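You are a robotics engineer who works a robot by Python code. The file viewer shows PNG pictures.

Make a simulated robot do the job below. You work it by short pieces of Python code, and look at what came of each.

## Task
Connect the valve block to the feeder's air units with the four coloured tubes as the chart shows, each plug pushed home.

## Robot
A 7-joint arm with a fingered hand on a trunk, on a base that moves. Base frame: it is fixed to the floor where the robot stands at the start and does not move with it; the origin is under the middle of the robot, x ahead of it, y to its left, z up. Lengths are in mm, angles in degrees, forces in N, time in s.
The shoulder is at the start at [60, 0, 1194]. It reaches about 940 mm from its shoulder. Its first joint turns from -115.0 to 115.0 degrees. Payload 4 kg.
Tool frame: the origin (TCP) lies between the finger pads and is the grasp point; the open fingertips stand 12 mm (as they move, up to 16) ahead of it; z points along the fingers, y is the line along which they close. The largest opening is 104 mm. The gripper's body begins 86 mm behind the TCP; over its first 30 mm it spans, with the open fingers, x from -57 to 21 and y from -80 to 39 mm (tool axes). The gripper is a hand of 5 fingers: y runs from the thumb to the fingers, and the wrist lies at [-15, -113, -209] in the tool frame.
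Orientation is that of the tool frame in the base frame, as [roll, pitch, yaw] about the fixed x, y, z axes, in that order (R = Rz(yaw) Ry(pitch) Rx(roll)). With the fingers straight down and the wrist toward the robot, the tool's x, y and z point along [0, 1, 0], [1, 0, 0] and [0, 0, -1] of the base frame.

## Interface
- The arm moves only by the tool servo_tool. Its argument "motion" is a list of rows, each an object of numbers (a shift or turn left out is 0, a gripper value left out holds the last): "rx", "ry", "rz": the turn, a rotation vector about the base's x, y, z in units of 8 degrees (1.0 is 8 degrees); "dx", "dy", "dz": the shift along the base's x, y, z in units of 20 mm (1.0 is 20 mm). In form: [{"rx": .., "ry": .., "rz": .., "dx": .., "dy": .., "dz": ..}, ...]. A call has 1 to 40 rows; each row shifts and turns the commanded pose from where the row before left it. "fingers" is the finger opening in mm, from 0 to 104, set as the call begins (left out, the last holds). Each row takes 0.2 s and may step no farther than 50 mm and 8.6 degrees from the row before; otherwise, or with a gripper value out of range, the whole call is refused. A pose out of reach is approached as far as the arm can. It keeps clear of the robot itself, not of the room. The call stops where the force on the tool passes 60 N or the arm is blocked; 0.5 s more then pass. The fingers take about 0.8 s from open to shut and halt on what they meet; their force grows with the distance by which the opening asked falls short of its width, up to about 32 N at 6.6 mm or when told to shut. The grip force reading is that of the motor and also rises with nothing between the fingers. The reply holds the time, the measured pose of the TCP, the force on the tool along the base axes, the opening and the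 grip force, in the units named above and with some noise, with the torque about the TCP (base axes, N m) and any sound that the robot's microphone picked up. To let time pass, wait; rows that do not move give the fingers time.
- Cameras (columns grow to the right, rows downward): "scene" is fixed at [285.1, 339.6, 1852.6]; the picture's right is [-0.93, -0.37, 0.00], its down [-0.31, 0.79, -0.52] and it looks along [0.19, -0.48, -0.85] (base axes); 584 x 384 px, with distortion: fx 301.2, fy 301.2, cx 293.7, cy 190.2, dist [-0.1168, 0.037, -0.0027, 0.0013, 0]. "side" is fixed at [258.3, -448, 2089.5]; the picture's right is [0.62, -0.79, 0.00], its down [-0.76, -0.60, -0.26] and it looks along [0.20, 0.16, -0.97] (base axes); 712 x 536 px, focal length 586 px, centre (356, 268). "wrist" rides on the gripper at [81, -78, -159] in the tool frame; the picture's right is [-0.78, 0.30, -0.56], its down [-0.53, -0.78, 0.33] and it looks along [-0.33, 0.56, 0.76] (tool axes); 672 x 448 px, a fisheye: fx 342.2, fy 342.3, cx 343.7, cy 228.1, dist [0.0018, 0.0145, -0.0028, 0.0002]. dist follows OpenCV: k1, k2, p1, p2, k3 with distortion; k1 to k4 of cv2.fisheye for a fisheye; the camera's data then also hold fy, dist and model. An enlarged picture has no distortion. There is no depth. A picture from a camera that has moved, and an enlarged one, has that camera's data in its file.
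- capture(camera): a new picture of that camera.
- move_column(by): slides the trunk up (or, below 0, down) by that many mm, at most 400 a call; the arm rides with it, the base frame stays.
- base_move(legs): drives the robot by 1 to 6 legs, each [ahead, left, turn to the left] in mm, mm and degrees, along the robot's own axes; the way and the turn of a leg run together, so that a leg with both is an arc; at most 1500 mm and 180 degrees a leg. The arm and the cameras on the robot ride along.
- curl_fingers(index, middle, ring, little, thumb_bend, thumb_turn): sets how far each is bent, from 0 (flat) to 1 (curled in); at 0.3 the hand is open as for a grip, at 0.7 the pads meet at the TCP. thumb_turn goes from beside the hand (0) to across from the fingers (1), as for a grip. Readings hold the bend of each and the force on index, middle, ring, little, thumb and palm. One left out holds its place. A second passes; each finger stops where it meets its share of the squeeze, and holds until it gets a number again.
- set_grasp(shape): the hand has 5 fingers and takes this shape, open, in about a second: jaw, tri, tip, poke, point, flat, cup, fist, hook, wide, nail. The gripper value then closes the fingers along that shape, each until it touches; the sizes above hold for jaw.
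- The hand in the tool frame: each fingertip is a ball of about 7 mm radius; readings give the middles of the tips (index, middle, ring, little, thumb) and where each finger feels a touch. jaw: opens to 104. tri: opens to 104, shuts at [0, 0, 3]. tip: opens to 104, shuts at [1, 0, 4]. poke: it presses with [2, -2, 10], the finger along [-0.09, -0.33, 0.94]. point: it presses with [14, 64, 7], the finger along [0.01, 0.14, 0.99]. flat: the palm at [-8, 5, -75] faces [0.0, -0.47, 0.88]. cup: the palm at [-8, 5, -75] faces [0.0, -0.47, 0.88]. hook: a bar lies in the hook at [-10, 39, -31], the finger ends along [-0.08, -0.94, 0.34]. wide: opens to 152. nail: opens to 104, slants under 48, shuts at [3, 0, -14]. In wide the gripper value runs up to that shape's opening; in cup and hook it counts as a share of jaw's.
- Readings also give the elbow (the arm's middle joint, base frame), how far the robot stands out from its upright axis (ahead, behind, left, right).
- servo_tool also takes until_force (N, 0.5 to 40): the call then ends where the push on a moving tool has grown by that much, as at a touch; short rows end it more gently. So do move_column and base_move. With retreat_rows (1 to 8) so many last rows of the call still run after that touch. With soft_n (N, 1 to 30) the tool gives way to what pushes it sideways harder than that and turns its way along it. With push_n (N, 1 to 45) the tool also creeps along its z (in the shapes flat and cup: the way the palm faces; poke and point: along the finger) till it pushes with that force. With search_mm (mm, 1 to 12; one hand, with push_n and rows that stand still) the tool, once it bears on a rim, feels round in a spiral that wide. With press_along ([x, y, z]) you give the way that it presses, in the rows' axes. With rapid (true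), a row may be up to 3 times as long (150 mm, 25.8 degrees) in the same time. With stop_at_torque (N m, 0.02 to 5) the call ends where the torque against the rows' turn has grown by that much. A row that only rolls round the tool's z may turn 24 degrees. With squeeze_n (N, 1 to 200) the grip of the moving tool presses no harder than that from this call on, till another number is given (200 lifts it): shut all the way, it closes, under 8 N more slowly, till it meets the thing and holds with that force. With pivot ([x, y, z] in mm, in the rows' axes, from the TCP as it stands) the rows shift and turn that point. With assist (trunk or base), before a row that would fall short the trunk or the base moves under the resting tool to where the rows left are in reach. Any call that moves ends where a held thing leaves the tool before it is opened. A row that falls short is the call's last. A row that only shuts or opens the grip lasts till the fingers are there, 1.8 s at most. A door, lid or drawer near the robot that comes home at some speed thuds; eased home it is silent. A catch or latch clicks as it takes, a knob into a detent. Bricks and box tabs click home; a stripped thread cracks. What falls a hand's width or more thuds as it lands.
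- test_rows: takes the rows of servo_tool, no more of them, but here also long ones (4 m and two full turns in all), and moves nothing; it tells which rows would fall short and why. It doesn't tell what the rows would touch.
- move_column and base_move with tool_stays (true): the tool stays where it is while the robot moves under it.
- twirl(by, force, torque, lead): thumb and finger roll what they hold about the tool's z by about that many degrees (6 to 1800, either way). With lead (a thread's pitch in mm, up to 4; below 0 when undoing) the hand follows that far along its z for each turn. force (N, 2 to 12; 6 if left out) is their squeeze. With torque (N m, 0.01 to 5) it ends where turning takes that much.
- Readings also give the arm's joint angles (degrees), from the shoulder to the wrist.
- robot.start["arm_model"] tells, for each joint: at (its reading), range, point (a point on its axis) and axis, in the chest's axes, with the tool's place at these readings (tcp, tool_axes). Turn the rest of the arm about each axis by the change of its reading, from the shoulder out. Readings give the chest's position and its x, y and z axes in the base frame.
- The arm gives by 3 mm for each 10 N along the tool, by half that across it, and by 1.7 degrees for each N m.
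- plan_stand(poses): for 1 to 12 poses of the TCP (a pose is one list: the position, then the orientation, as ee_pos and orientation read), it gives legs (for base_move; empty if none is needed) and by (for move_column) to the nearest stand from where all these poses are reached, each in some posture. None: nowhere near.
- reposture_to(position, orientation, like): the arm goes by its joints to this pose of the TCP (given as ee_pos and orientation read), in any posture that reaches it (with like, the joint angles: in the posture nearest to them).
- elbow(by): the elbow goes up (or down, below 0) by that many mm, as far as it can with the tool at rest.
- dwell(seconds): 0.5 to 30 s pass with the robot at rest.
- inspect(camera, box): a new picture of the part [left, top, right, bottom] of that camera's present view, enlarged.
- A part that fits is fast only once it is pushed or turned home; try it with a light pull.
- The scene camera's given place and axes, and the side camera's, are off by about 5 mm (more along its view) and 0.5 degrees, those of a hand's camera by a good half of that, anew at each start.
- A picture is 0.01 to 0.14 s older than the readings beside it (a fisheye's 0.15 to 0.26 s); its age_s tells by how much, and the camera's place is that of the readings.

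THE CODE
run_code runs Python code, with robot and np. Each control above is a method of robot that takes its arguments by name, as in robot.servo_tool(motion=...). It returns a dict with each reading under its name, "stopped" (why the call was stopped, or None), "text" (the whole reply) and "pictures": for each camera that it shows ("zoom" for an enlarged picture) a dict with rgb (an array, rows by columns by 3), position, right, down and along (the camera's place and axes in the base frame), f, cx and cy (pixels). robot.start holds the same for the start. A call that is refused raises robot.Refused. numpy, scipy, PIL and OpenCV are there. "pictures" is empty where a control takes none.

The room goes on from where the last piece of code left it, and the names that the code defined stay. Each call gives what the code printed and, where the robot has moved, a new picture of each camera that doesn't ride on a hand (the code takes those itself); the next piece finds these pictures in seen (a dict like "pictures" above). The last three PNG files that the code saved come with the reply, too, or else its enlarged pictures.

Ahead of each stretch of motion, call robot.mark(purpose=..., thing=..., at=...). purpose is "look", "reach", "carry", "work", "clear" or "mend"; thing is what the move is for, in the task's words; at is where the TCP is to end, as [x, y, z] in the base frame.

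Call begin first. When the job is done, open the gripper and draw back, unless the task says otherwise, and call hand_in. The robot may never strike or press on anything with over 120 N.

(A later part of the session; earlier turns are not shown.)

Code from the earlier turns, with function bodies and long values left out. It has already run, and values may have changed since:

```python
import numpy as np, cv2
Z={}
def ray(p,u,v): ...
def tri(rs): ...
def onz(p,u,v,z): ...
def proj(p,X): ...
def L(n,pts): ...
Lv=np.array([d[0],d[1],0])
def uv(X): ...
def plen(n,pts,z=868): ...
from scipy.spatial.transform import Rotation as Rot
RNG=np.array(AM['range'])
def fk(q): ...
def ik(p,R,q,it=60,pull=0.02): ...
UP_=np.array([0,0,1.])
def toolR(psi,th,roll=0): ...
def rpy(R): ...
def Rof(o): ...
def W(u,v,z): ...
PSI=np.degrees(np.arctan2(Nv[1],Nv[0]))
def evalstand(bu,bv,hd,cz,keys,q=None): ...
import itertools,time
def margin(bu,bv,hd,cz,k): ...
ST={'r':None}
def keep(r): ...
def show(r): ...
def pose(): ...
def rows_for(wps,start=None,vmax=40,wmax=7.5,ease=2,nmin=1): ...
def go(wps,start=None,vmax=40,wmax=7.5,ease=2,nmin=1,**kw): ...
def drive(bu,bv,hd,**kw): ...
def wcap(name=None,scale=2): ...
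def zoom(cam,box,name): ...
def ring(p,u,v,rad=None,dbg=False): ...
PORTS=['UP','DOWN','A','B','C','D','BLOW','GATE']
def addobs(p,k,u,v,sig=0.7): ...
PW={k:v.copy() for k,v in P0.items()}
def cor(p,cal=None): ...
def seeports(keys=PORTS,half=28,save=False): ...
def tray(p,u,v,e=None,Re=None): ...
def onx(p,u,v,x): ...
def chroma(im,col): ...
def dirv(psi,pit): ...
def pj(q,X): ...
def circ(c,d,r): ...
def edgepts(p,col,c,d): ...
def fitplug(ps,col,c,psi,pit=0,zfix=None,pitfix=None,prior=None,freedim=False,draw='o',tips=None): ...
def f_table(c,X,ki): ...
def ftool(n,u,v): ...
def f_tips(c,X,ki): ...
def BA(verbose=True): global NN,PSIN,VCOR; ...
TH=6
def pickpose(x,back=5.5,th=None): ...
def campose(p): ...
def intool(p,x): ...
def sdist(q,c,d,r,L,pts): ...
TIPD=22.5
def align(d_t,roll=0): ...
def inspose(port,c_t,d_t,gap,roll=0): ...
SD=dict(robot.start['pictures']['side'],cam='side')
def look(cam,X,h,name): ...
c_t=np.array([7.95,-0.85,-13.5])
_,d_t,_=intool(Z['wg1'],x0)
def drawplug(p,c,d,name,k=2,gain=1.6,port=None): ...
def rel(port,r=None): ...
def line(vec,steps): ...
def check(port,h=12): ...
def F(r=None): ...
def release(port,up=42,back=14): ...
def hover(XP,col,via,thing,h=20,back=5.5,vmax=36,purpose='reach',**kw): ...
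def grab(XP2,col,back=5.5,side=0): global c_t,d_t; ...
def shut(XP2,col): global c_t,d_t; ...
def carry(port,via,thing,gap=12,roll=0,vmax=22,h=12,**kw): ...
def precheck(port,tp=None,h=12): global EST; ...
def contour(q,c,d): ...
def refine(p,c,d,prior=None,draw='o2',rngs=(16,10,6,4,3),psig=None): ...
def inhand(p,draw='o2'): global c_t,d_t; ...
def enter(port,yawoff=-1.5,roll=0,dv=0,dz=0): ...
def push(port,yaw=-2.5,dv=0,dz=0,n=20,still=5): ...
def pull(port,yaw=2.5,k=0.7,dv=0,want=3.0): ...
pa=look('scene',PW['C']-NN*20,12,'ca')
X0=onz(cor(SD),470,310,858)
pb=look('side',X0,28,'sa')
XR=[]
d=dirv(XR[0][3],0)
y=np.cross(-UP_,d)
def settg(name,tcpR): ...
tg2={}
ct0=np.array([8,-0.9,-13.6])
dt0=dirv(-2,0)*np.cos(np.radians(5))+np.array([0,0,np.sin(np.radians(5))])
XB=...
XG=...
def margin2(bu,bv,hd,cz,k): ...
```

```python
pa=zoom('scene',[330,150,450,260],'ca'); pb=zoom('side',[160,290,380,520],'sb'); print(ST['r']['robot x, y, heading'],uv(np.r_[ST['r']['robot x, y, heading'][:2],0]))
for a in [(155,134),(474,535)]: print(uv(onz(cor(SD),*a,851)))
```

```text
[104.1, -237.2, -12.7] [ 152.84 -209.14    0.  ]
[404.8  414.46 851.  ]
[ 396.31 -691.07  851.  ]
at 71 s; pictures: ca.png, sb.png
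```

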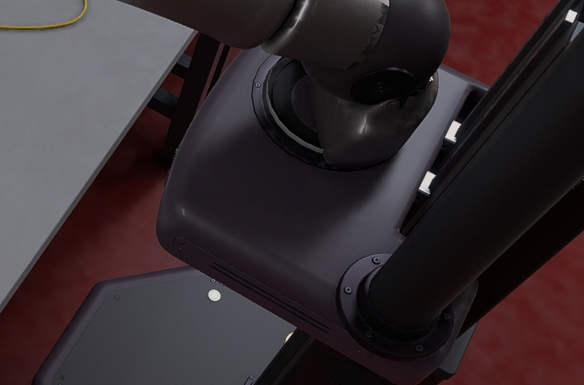

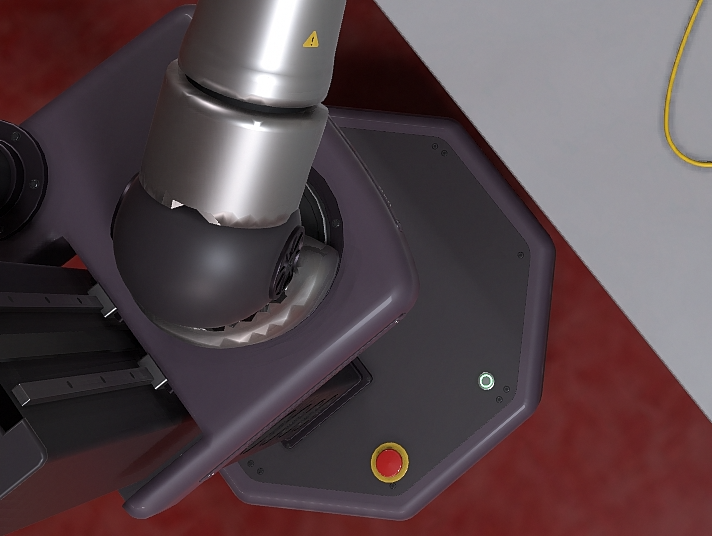

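```python
print(tri([ray(cor(Z['ca']),174,154),ray(cor(Z['sb']),393,208)])); X,_=tri([ray(cor(Z['ca']),174,154),ray(cor(Z['sb']),393,208)]); print(uv(X))
for z in (900,1000,1080): print(z,uv(onz(cor(Z['sb']),393,208,z)),uv(onz(cor(Z['sb']),417,285,z)),uv(onz(cor(Z['ca']),160,238,z)))
print(uv(onz(cor(Z['sb']),552,245,150)),uv(onz(cor(Z['sb']),455,120,150)))
```

```text
(array([ 259.37, -283.7 ,  870.8 ]), [17.73482802564565, 17.73482802564567])
[ 314.49 -221.03  870.8 ]
900 [ 298.43 -228.7   900.  ] [ 274.93 -292.18  900.  ] [ 292.65 -100.63  900.  ]
1000 [ 302.7  -241.69 1000.  ] [ 281.18 -299.83 1000.  ] [ 283.6   -48.51 1000.  ]
1080 [ 306.12 -252.09 1080.  ] [ 286.18 -305.94 1080.  ] [ 276.35   -6.8  1080.  ]
[ 405.69 -311.3   150.  ] [409.57 -89.73 150.  ]
at 71 s; pictures: none, as the robot has not moved
```

```python
tcp,Rp=pickpose(XR[0],6.5)
robot.mark(purpose='reach',thing='red tube, first plug',at=[float(v) for v in tcp])
r=drive(222,-45,PSI,tool_stays=True)
via=[(W(735,-290,925),toolR(-55,TH))]
rows=rows_for(via+[(tcp+UP_*20,Rp),(tcp,Rp)],vmax=36,ease=3); print(len(rows),robot.test_rows(motion=rows)['text'])
```

```text
{'stopped': None, 'time_s': 75.8, 'ee_pos': [716.3, -378.2, 925.3], 'orientation': [179.8, -2.7, -14.5], 'wrist_force': [0.4, -0.7, 0.0], 'moment': [0.0, -0.02, 0.0], 'opening': 26.4, 'grip_force': 0.1, 'finger forces': [0.0, 0.0, 0.0, 0.1, 0.1, 0.0], 'joint angles': [-20.1, 59.1, -38.8, 92.1, -8.5, 33.3, 98.4]} uv [ 781.05 -214.68  925.3 ]
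   tips [2.2, 20.1, -14.0] [1.8, -21.2, -14.4]
[207.2, -87.1, -12.6] [208.0, -88.0, 1195.8]
18 every row is in reach
fingertips at the last pose, as now bent (base frame): [[600.0, -482.0, 858.0], [627.0, -481.0, 890.0], [638.0, -466.0, 896.0], [644.0, -456.0, 902.0], [636.0, -500.0, 859.0]]
at 76 s; pictures: scene, side
```

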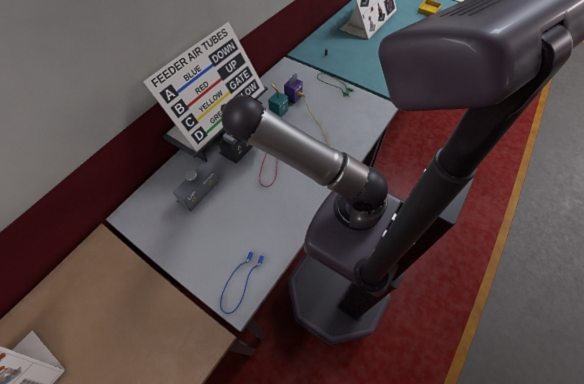

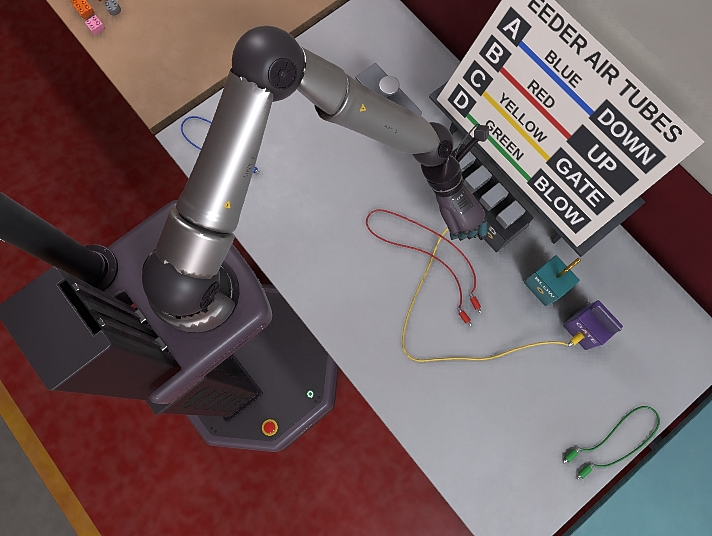

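```python
XP2=hover(XR[0],'r',via,'red tube, first plug',back=6.5,fingers=20)
print(ST['r']['fingertips'])
p=zoom('wrist',[280,185,440,355],'wq')
x2=fitplug([p],'r',XR[1][:3],XR[1][3],zfix=858,pitfix=(0,.1),draw='o2'); print(uv(x2[:3]),x2[3:],intool(p,x2))
```

```text
{'stopped': None, 'time_s': 79.6, 'ee_pos': [619.1, -490.2, 864.0], 'orientation': [-179.9, -6.1, -116.7], 'wrist_force': [-1.0, -0.1, -0.5], 'moment': [-0.01, 0.01, -0.04], 'opening': 20.0, 'grip_force': 0.0, 'finger forces': [0.0, 0.1, 0.0, 0.1, 0.0, 0.0], 'joint angles': [11.6, 82.4, -42.1, 50.5, 25.8, 90.7, 154.6]} uv [ 710.31 -345.02  864.  ]
   tips [3.0, 16.7, -14.4] [2.5, -18.3, -14.8]
    ["joints allow a turn about the tool's z of: [30.0, -360.0]"]
plug [ 707.55 -352.58  857.97] [-117.66   -0.      6.82   25.78] (array([7.29, 0.98, 7.17]), array([0.99, 0.01, 0.11]), (np.float64(0.8), np.float64(6.1)))
[[3.0, 16.7, -14.4], [-7.5, -4.6, -46.6], [-25.1, -7.2, -54.5], [-36.3, -8.2, -62.2], [2.5, -18.3, -14.8]]
[ 669.74 -359.9   857.98] [-108.48   -0.01    6.86   25.75] (array([23.68, 35.79,  8.75]), array([ 0.98, -0.15,  0.11]), (np.float64(-8.3), np.float64(6.1)))
at 80 s; pictures: scene, side, o1.png, wq.png, o2.png
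```

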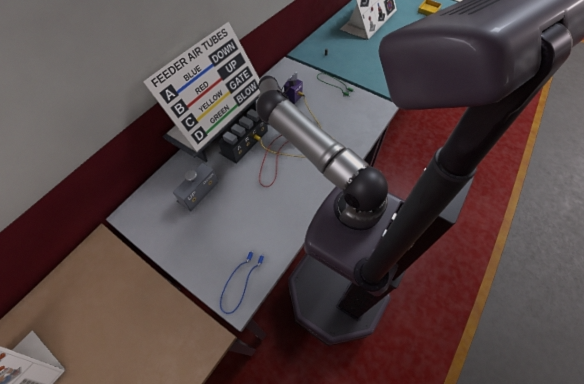

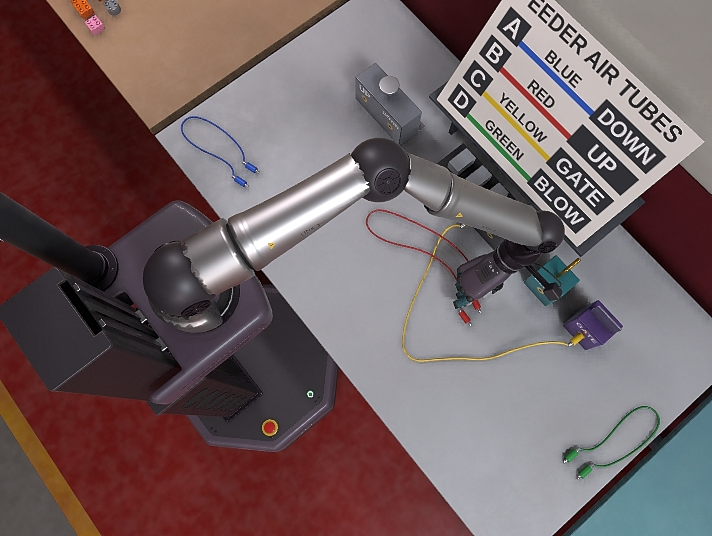

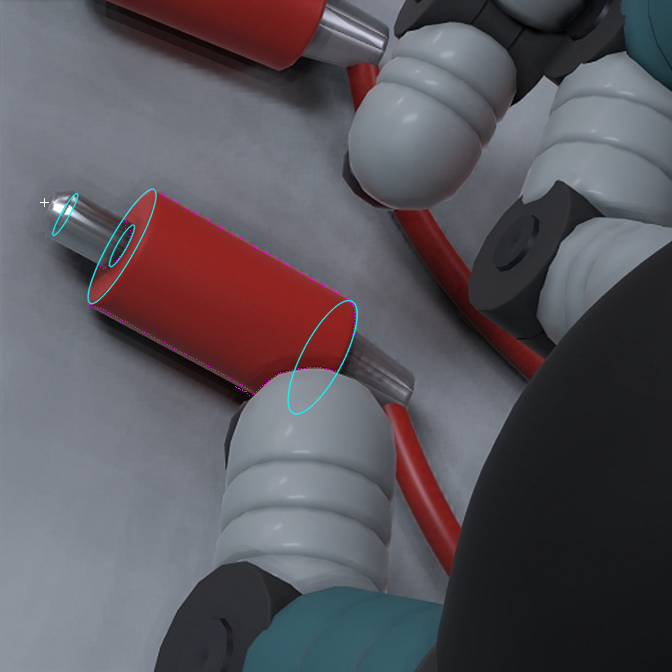

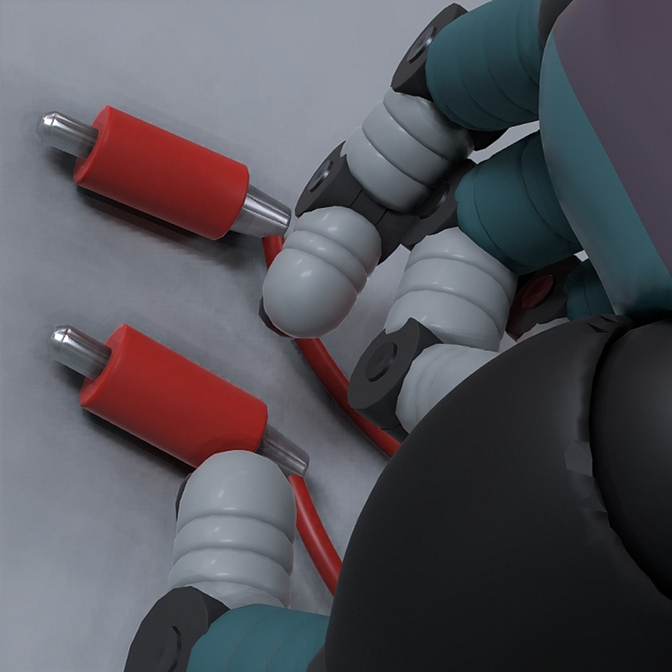

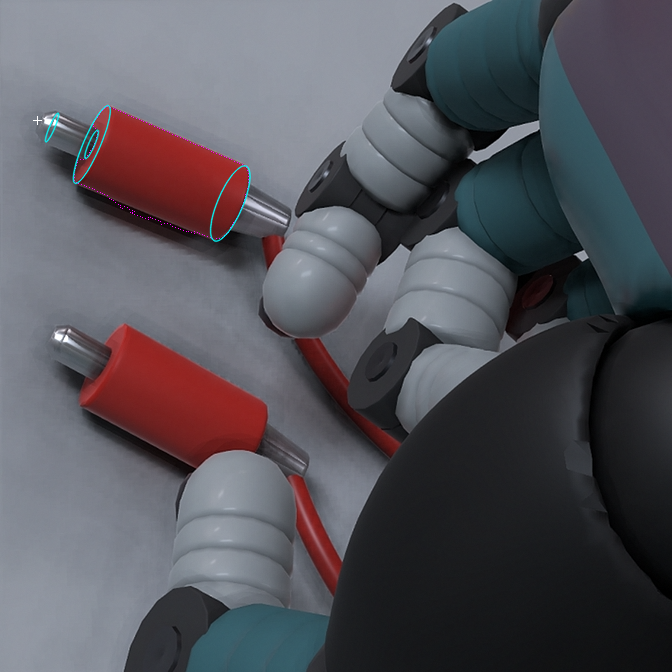

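```python
d=dirv(XP2[3],0); y=np.cross(-UP_,d)
for a,z in [((272,240),855),((270,268),854),((305,341),853),((325,370),853),((345,395),853),((395,450),853),((290,222),858),((248,190),858)]:
    X=onz(cor(Z['wq']),*a,z)-XP2[:3]; print(a,round(X@d,1),round(X@y,1))
ec,Rc=campose(Z['wq'])
for a,x in [((322,180),10),((322,180),11),((322,180),12),((420,46),14),((420,46),15)]:
    o,dd=ray(cor(Z['wq']),*a); o=Rc.T@(o-ec); dd=Rc.T@dd; print(o+dd*(x-o[0])/dd[0])
zoom('side',[445,275,505,330],'sa')
```

```text
(272, 240) -6.2 36.5
(270, 268) -8.1 32.1
(305, 341) -19.0 23.7
(325, 370) -24.3 20.8
(345, 395) -29.2 18.6
(395, 450) -41.3 14.2
(290, 222) -7.1 39.7
(248, 190) 2.1 40.8
[ 10.    31.38 -20.8 ]
[ 11.    29.84 -22.8 ]
[ 12.    28.31 -24.8 ]
[ 14.    43.03 -43.9 ]
[ 15.    41.22 -45.68]
at 80 s; pictures: sa.png
```

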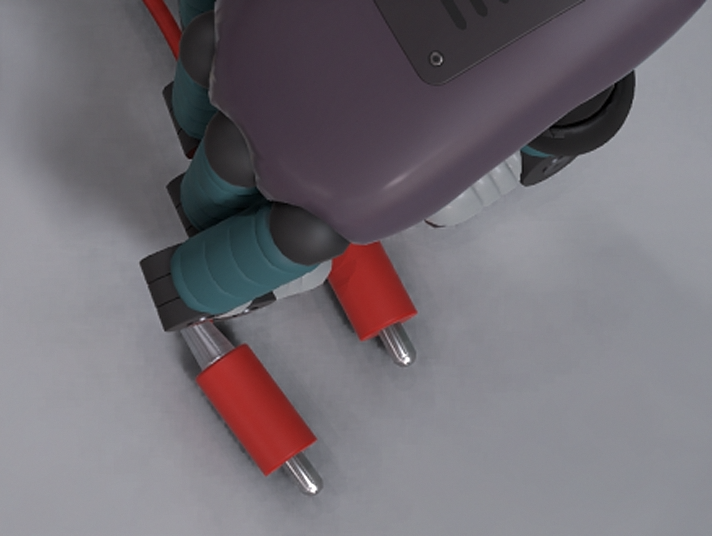

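```python
ok=grab(XP2,'r',back=6.0,side=-1.8)
if ok: inhand(Z['wg'])
```

```text
{'stopped': "stopped in row 7: the force on the tool changed by as much as was asked; the commanded pose now lies on the row's line, as far along as the tool got", 'time_s': 81.7, 'ee_pos': [616.6, -492.4, 845.0], 'orientation': [179.7, -6.1, -117.7], 'wrist_force': [0.1, -0.5, 0.8], 'moment': [-0.01, 0.0, -0.03], 'opening': 20.1, 'grip_force': 0.1, 'finger forces': [0.0, 0.0, 0.0, 0.1, 0.0, 0.0], 'joint angles': [12.7, 84.9, -41.5, 48.3, 26.5, 90.5, 156.1]} uv [ 708.34 -347.71  845.  ]
   tips [3.0, 16.7, -14.4] [2.5, -18.3, -14.8]
    ["joints allow a turn about the tool's z of: [20.0, -360.0]", "stopped in row 7: the force on the tool changed by as much as was asked; the commanded pose now lies on the row's line, as far along as the tool got"]
{'stopped': None, 'time_s': 83.4, 'ee_pos': [617.1, -492.5, 845.2], 'orientation': [179.8, -6.1, -117.7], 'wrist_force': [-0.7, 0.9, 3.5], 'moment': [-0.01, 0.01, -0.02], 'opening': 8.6, 'grip_force': 4.5, 'finger forces': [5.3, 0.0, 0.0, 0.0, 4.4, 0.1], 'joint angles': [12.8, 85.0, -41.5, 48.0, 26.5, 90.7, 156.2]} uv [ 708.85 -347.7   845.2 ]
   tips [4.5, 11.3, -13.3] [2.8, -13.1, -15.6]
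    ['touch: [[3.3, 5.8, -13.1], -, -, -, [2.6, -8.2, -14.3]]', "joints allow a turn about the tool's z of: [20.0, -360.0]"]
in hand [  8.64  -1.11 -12.59] (np.float64(-2.2), np.float64(6.2)) [ 708.86 -354.98  857.37]
used [  9.05  -1.54 -13.43]
in hand [  8.88  -1.59 -13.2 ] (np.float64(-2.1), np.float64(6.8))
at 83 s; pictures: scene, side, wg.png, o1.png, o2.png
```

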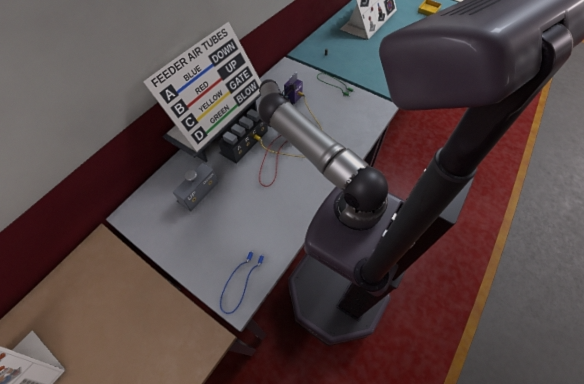

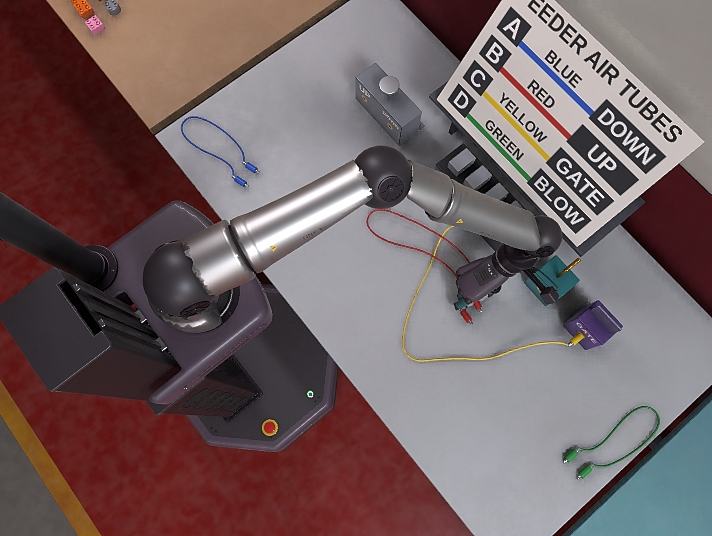

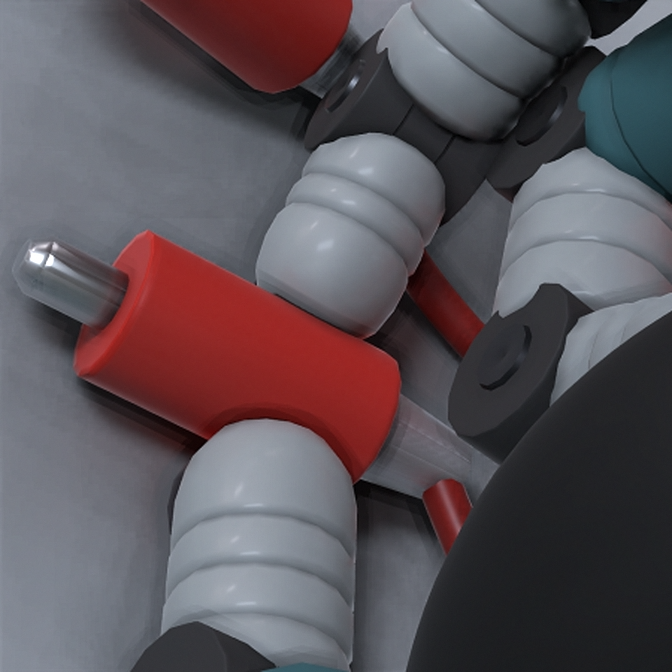

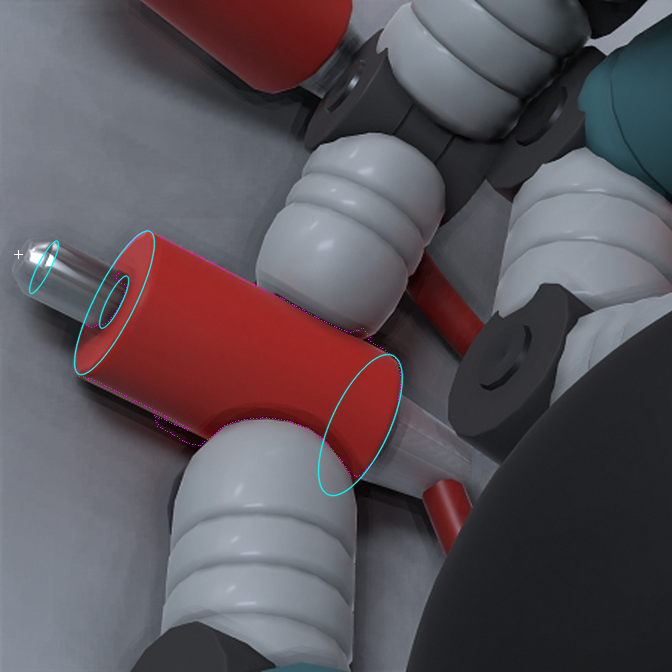

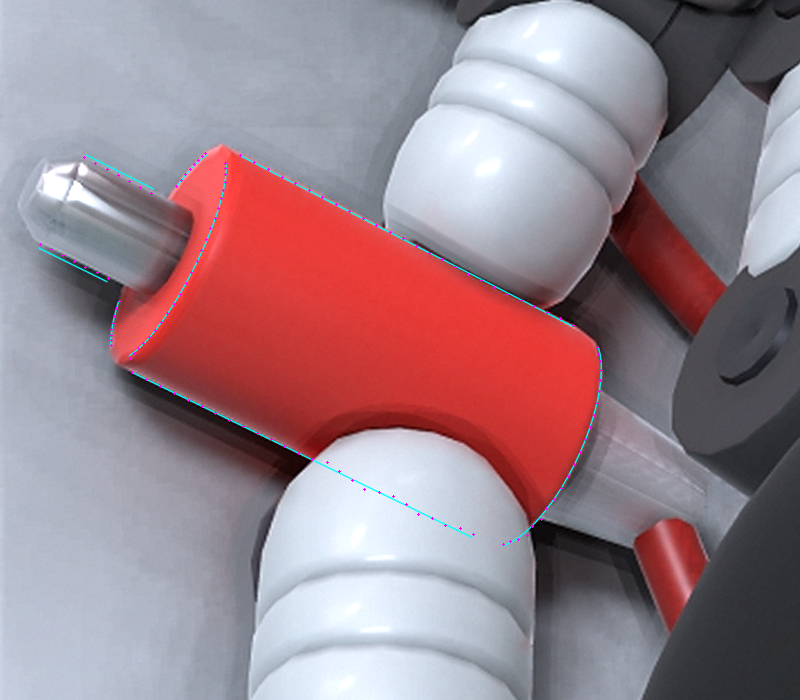

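```python
p=Z['wg']; ec,Rc=campose(p); print(ec)
x=refine(p,ec+Rc@c_t,Rc@d_t,prior=(ec+Rc@np.array([3,-0.8,-13.9]),0.7),draw=None); print(x[3:],intool(p,x))
x=refine(p,ec+Rc@c_t,Rc@d_t,draw=None); print(x[3:],intool(p,x))
p=Z['wg1']; ec,Rc=campose(p); print(ec); x=refine(p,ec+Rc@np.array([8,-.8,-13.5]),Rc@d_t,draw=None); print(x[3:],intool(p,x))
pa=zoom('side',[455,280,495,320],'sa'); x=fitplug([pa],'r',XP2[:3],XP2[3],zfix=858,pitfix=(0,.1),draw='o2'); print(uv(x[:3]))
```

```text
[ 617.91 -492.69  843.93]
[-115.62   -0.04] (array([  9.09,  -1.81, -13.62]), array([ 0.99, -0.04,  0.11]), (np.float64(-2.1), np.float64(6.2)))
[-115.62    0.01] (array([  9.15,  -1.88, -13.75]), array([ 0.99, -0.04,  0.11]), (np.float64(-2.1), np.float64(6.2)))
[ 619.3  -684.96  842.59]
[-41.21   0.38] (array([  9.34,  -2.28, -15.89]), array([ 0.99, -0.04,  0.1 ]), (np.float64(-2.3), np.float64(5.7)))
[ 708.81 -353.97  858.  ]
at 83 s; pictures: sa.png, o2.png
```

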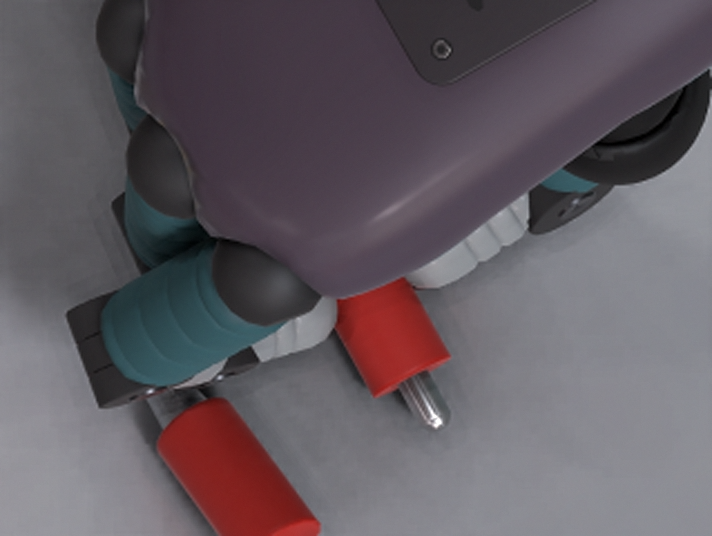

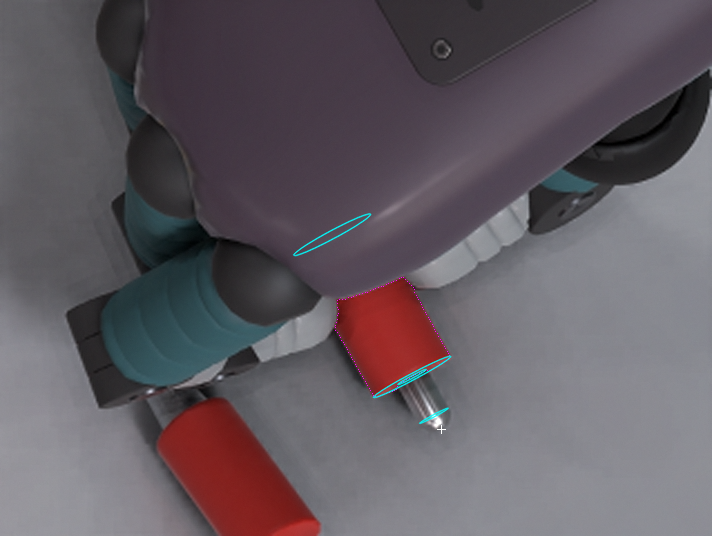

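```python
r=keep(robot.servo_tool(motion=[dict(dz=0)]*3,squeeze_n=1.5,push_n=6)); show(r)
p=zoom('wrist',[295,225,405,335],'wg'); ec,Rc=campose(p); print(ec)
x=refine(p,ec+Rc@c_t,Rc@d_t,draw='o2'); print(x[3:],intool(p,x))
```

```text
{'stopped': None, 'time_s': 84.7, 'ee_pos': [616.9, -492.6, 844.9], 'orientation': [179.8, -6.2, -117.8], 'wrist_force': [0.1, -0.4, 5.3], 'moment': [0.01, 0.09, 0.03], 'opening': 9.1, 'grip_force': 1.5, 'finger forces': [6.1, 0.0, 0.1, 0.0, 3.8, 0.0], 'joint angles': [12.8, 85.0, -41.5, 48.0, 26.4, 90.6, 156.2]} uv [ 708.68 -347.84  844.9 ]
   tips [3.3, 10.8, -13.9] [3.1, -13.5, -14.3]
    ['mean force: [-0.15, -0.02, 5.0]', 'touch: [[3.0, 5.5, -13.2], -, -, -, [3.0, -8.5, -13.9]]', "joints allow a turn about the tool's z of: [20.0, -360.0]"]
[ 617.75 -492.79  843.61]
[-115.73    0.06] (array([  9.07,  -2.13, -13.99]), array([ 0.99, -0.03,  0.11]), (np.float64(-1.9), np.float64(6.2)))
at 85 s; pictures: scene, side, wg.png, o2.png
```

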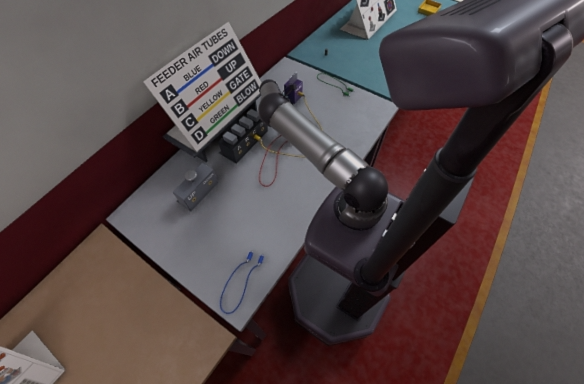

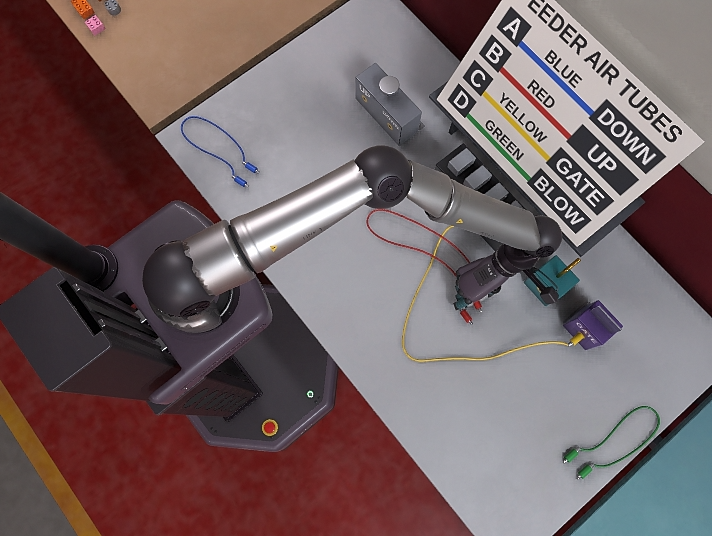

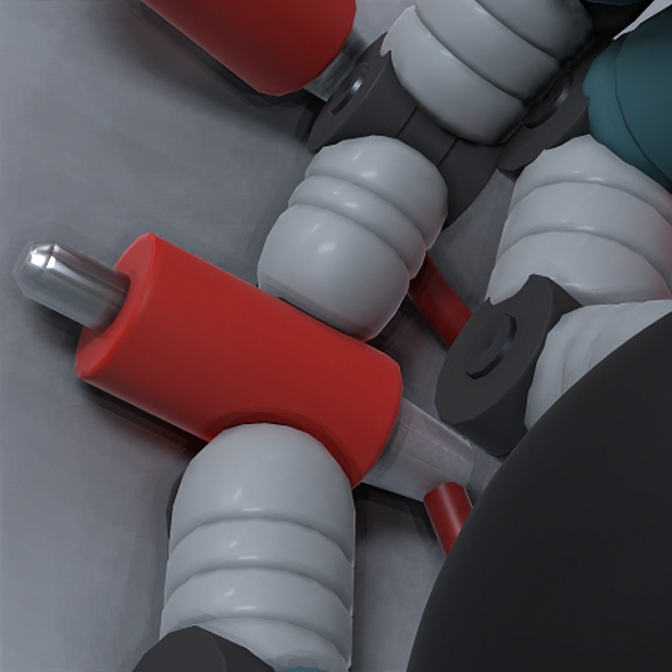

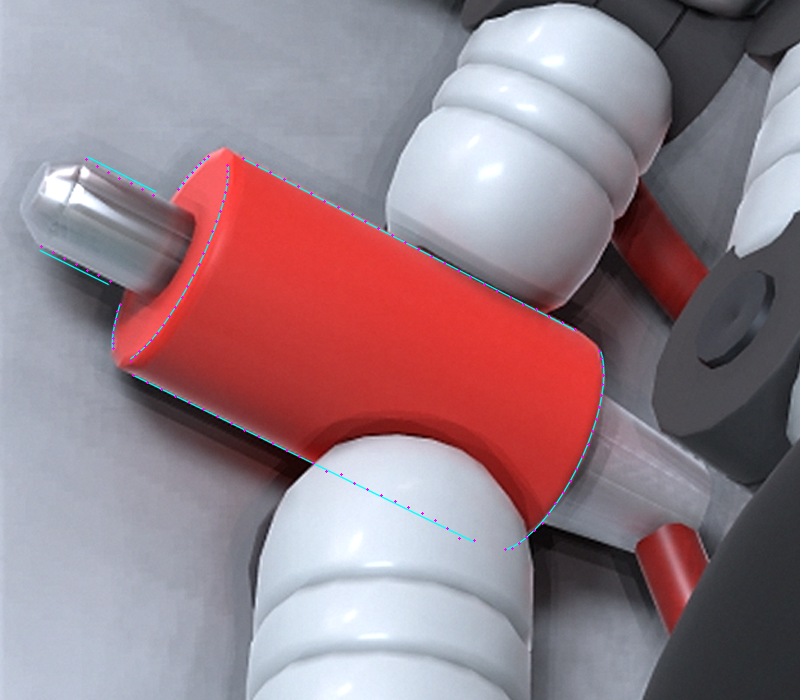

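```python
e,Re=pose(); robot.mark(purpose='mend',thing='red tube, first plug: seat the pinch on the table',at=[float(v) for v in e-Re[:,1]*6-UP_*1.5])
r=keep(robot.servo_tool(motion=line(-Re[:,1]*6+Re[:,0]*0.8,[1,1,1])+[dict(dz=0)],fingers=17,push_n=2.5)); show(r)
p=zoom('wrist',[295,225,405,335],'wq'); print(campose(p)[0])
```

```text
{'stopped': None, 'time_s': 85.8, 'ee_pos': [622.0, -495.1, 843.2], 'orientation': [179.9, -6.1, -117.8], 'wrist_force': [-0.2, -1.1, 1.4], 'moment': [0.0, 0.07, 0.02], 'opening': 18.1, 'grip_force': 0.1, 'finger forces': [0.0, 0.0, 0.0, 0.0, 0.0, 0.1], 'joint angles': [13.6, 85.8, -41.4, 45.6, 26.5, 91.8, 156.7]} uv [ 714.2  -349.18  843.2 ]
   tips [3.0, 16.9, -13.8] [3.2, -15.9, -14.7]
    ["joints allow a turn about the tool's z of: [20.0, -360.0]"]
[ 622.62 -497.05  843.25]
at 86 s; pictures: scene, side, wq.png
```

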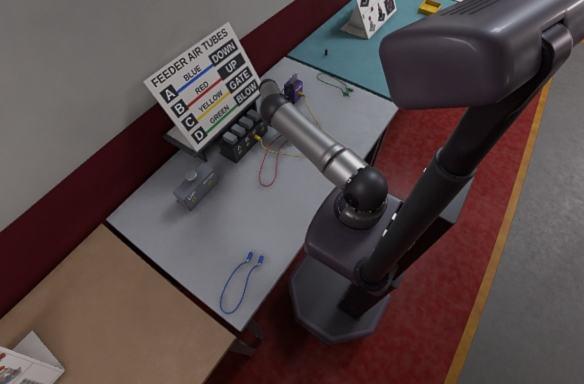

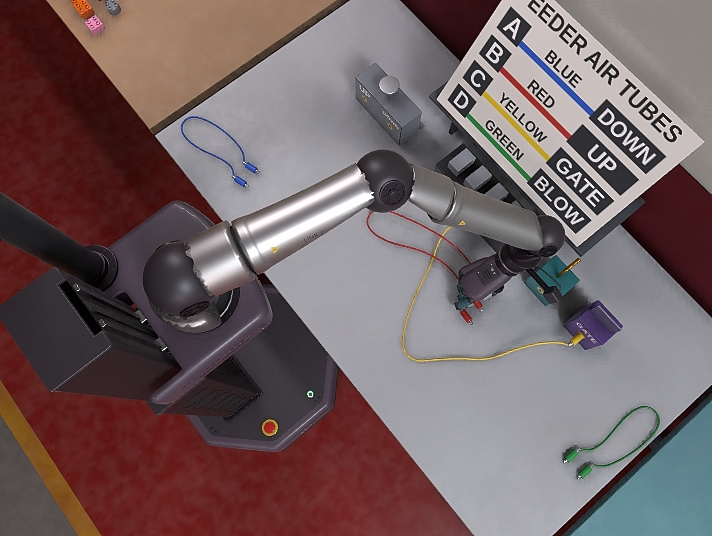

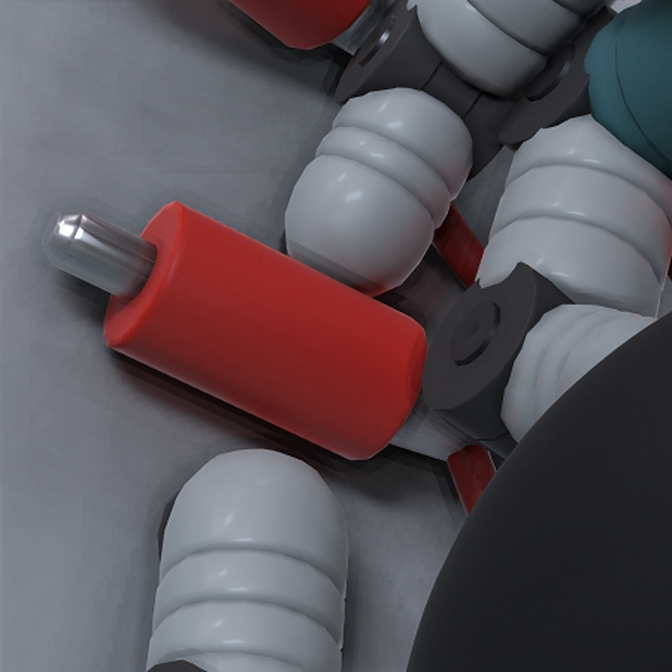

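```python
ok=shut(XP2,'r'); p=Z['wg']; ec,Rc=campose(p); print(ec)
x=refine(p,ec+Rc@c_t,Rc@d_t,draw=None); print(x[3:],intool(p,x)); inhand(p)
```

```text
{'stopped': None, 'time_s': 87.0, 'ee_pos': [620.3, -495.0, 843.4], 'orientation': [179.7, -6.1, -117.8], 'wrist_force': [-0.5, 0.8, 3.0], 'moment': [0.03, 0.07, -0.02], 'opening': 11.6, 'grip_force': 4.7, 'finger forces': [4.1, 0.0, 0.0, 0.0, 2.5, 0.0], 'joint angles': [13.6, 85.9, -41.4, 45.5, 26.4, 92.0, 156.7]} uv [ 712.52 -349.45  843.4 ]
   tips [3.7, 11.9, -14.5] [3.2, -13.1, -14.8]
    ['touch: [[3.1, 7.1, -13.8], -, -, -, [2.6, -7.2, -15.0]]', "joints allow a turn about the tool's z of: [20.0, -360.0]"]
in hand [  7.42  -0.03 -13.98] (np.float64(-6.5), np.float64(6.1)) [ 713.26 -357.09  858.22]
used [  7.21   0.19 -13.56]
[ 622.06 -497.38  843.53]
[-112.88   -2.22] (array([  8.07,  -0.89, -15.36]), array([ 0.99, -0.08,  0.14]), (np.float64(-4.9), np.float64(8.3)))
in hand [  7.05   0.19 -13.26] (np.float64(-4.8), np.float64(9.0))
at 87 s; pictures: scene, side, wg.png, o1.png, o2.png
```

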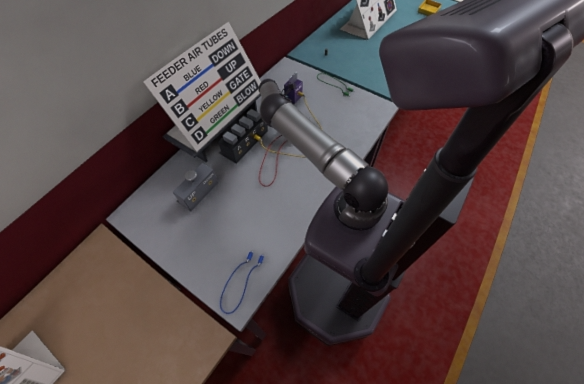

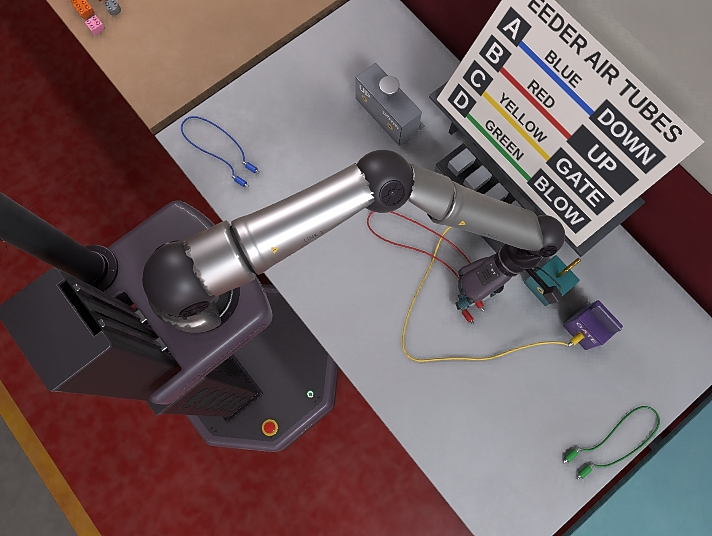

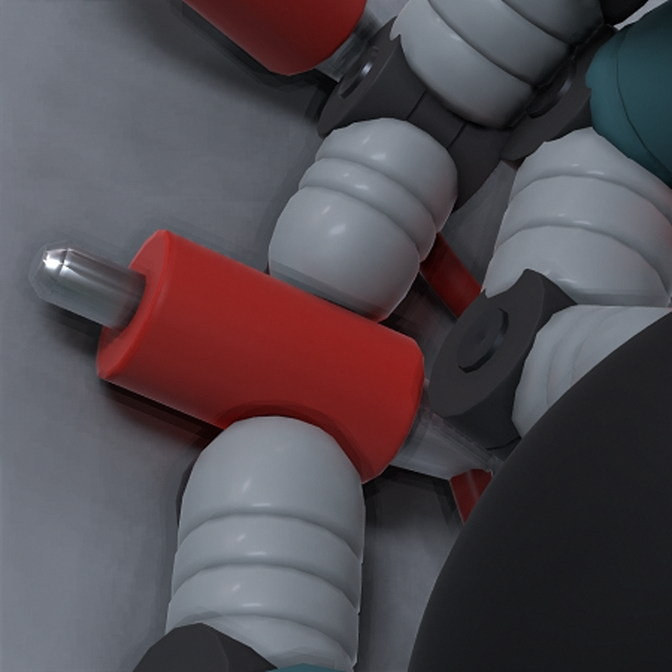

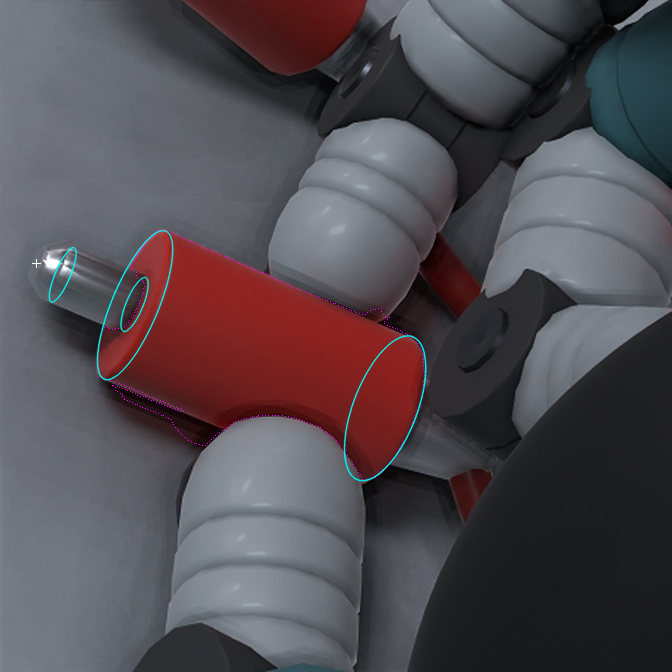

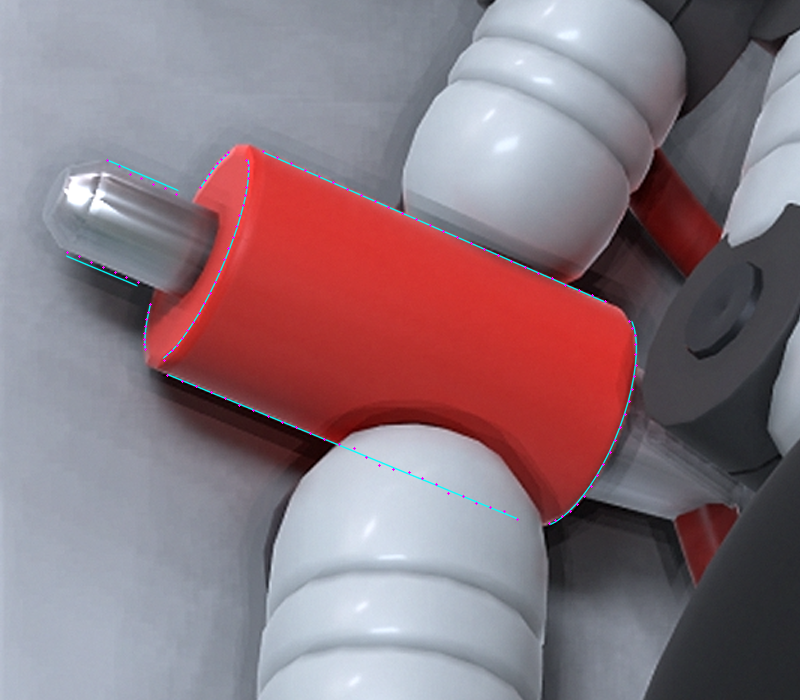

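```python
d_t=np.array([0.99,-0.05,0.11]); d_t/=np.linalg.norm(d_t); c_t=np.array([7.3,-0.7,-13.5])
def carry(port,via,thing,gap=12,roll=0,vmax=22,h=12,wait=0,**kw):
    ec,Rc=campose(Z['wg']); e=(ec+pose()[0])/2
    tp,Rt=inspose(PW[port],c_t,d_t,gap,roll)
    robot.mark(purpose='carry',thing=thing,at=[float(v) for v in inspose(PW[port],c_t,d_t,-9.5,roll)[0]])
    rows=[dict(dz=0)]*wait+rows_for([(e+UP_*16,Rc)]+via+[(tp,Rt)],start=(e,Rc),vmax=vmax,ease=3); t=robot.test_rows(motion=rows)['text']; print(len(rows),'rows')
    if not t.startswith('every row'): print(t); return None
    r=keep(robot.servo_tool(motion=rows,**kw)); show(r)
    if r['stopped'] is None: precheck(port,tp,h)
    return r
def precheck(port,tp=None,h=12):
    global EST
    p=zoom('wrist',[295,225,405,335],'wp'); inhand(p); ec,Rc=campose(p); es=[ec,pose()[0]]+([tp] if tp is not None else []); e=np.mean(es,0); EST=(e,Rc)
    x=refine(p,ec+Rc@c_t,Rc@d_t,draw=None); print('  raw depth',intool(p,x)[0])
    for x in es+[e]: print('  tip rel',uv(x+Rc@(c_t+d_t*TIPD)-PW[port]))
    dw=Rc@d_t; print('  heading err',np.degrees(np.arctan2(dw[1],dw[0]))-PSIN,'pitch',np.degrees(np.arcsin(dw[2])))
    pa=look('scene',PW[port]-NN*20,h,'ca'); inhand(p); drawplug(pa,e+Rc@c_t,dw,'o1',port=PW[port])
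r=carry('UP',[(W(705,-270,930),toolR(-98,TH)),(W(705,-80,980),toolR(-58,TH)),(W(738,105,920),toolR(-24,TH))],'red tube, first plug to UP',vmax=38,wait=1)
```

```text
20 rows
{'stopped': None, 'time_s': 91.5, 'ee_pos': [796.2, -12.3, 877.1], 'orientation': [179.8, -6.3, -15.9], 'wrist_force': [-0.3, 0.0, 0.7], 'moment': [0.01, 0.02, 0.0], 'opening': 9.0, 'grip_force': 3.1, 'finger forces': [3.1, 0.0, 0.0, 0.0, 3.0, 0.0], 'joint angles': [-51.9, 71.0, -32.1, 69.9, -2.0, 63.0, 131.5]} uv [780.09 159.84 877.1 ]
   tips [2.9, 10.0, -12.7] [2.8, -13.4, -14.8]
    ['touch: [[2.3, 5.3, -13.1], -, -, -, [3.3, -8.0, -13.1]]', "joints allow a turn about the tool's z of: [70.0, -320.0]"]
in hand [  7.71  -1.23 -13.19] (np.float64(-4.0), np.float64(8.6))
  raw depth [  7.82  -1.33 -13.4 ]
  tip rel [-11.27   3.89  -4.06]
  tip rel [-13.01   3.84  -5.2 ]
  tip rel [-11.56   0.87  -1.11]
  tip rel [-11.94   2.87  -3.46]
  heading err 0.8302852440891648 pitch -2.1702629811593552
in hand [  7.71  -1.22 -13.19] (np.float64(-4.0), np.float64(8.6))
at 92 s; pictures: scene, side, ca.png, o2.png, o1.png
```

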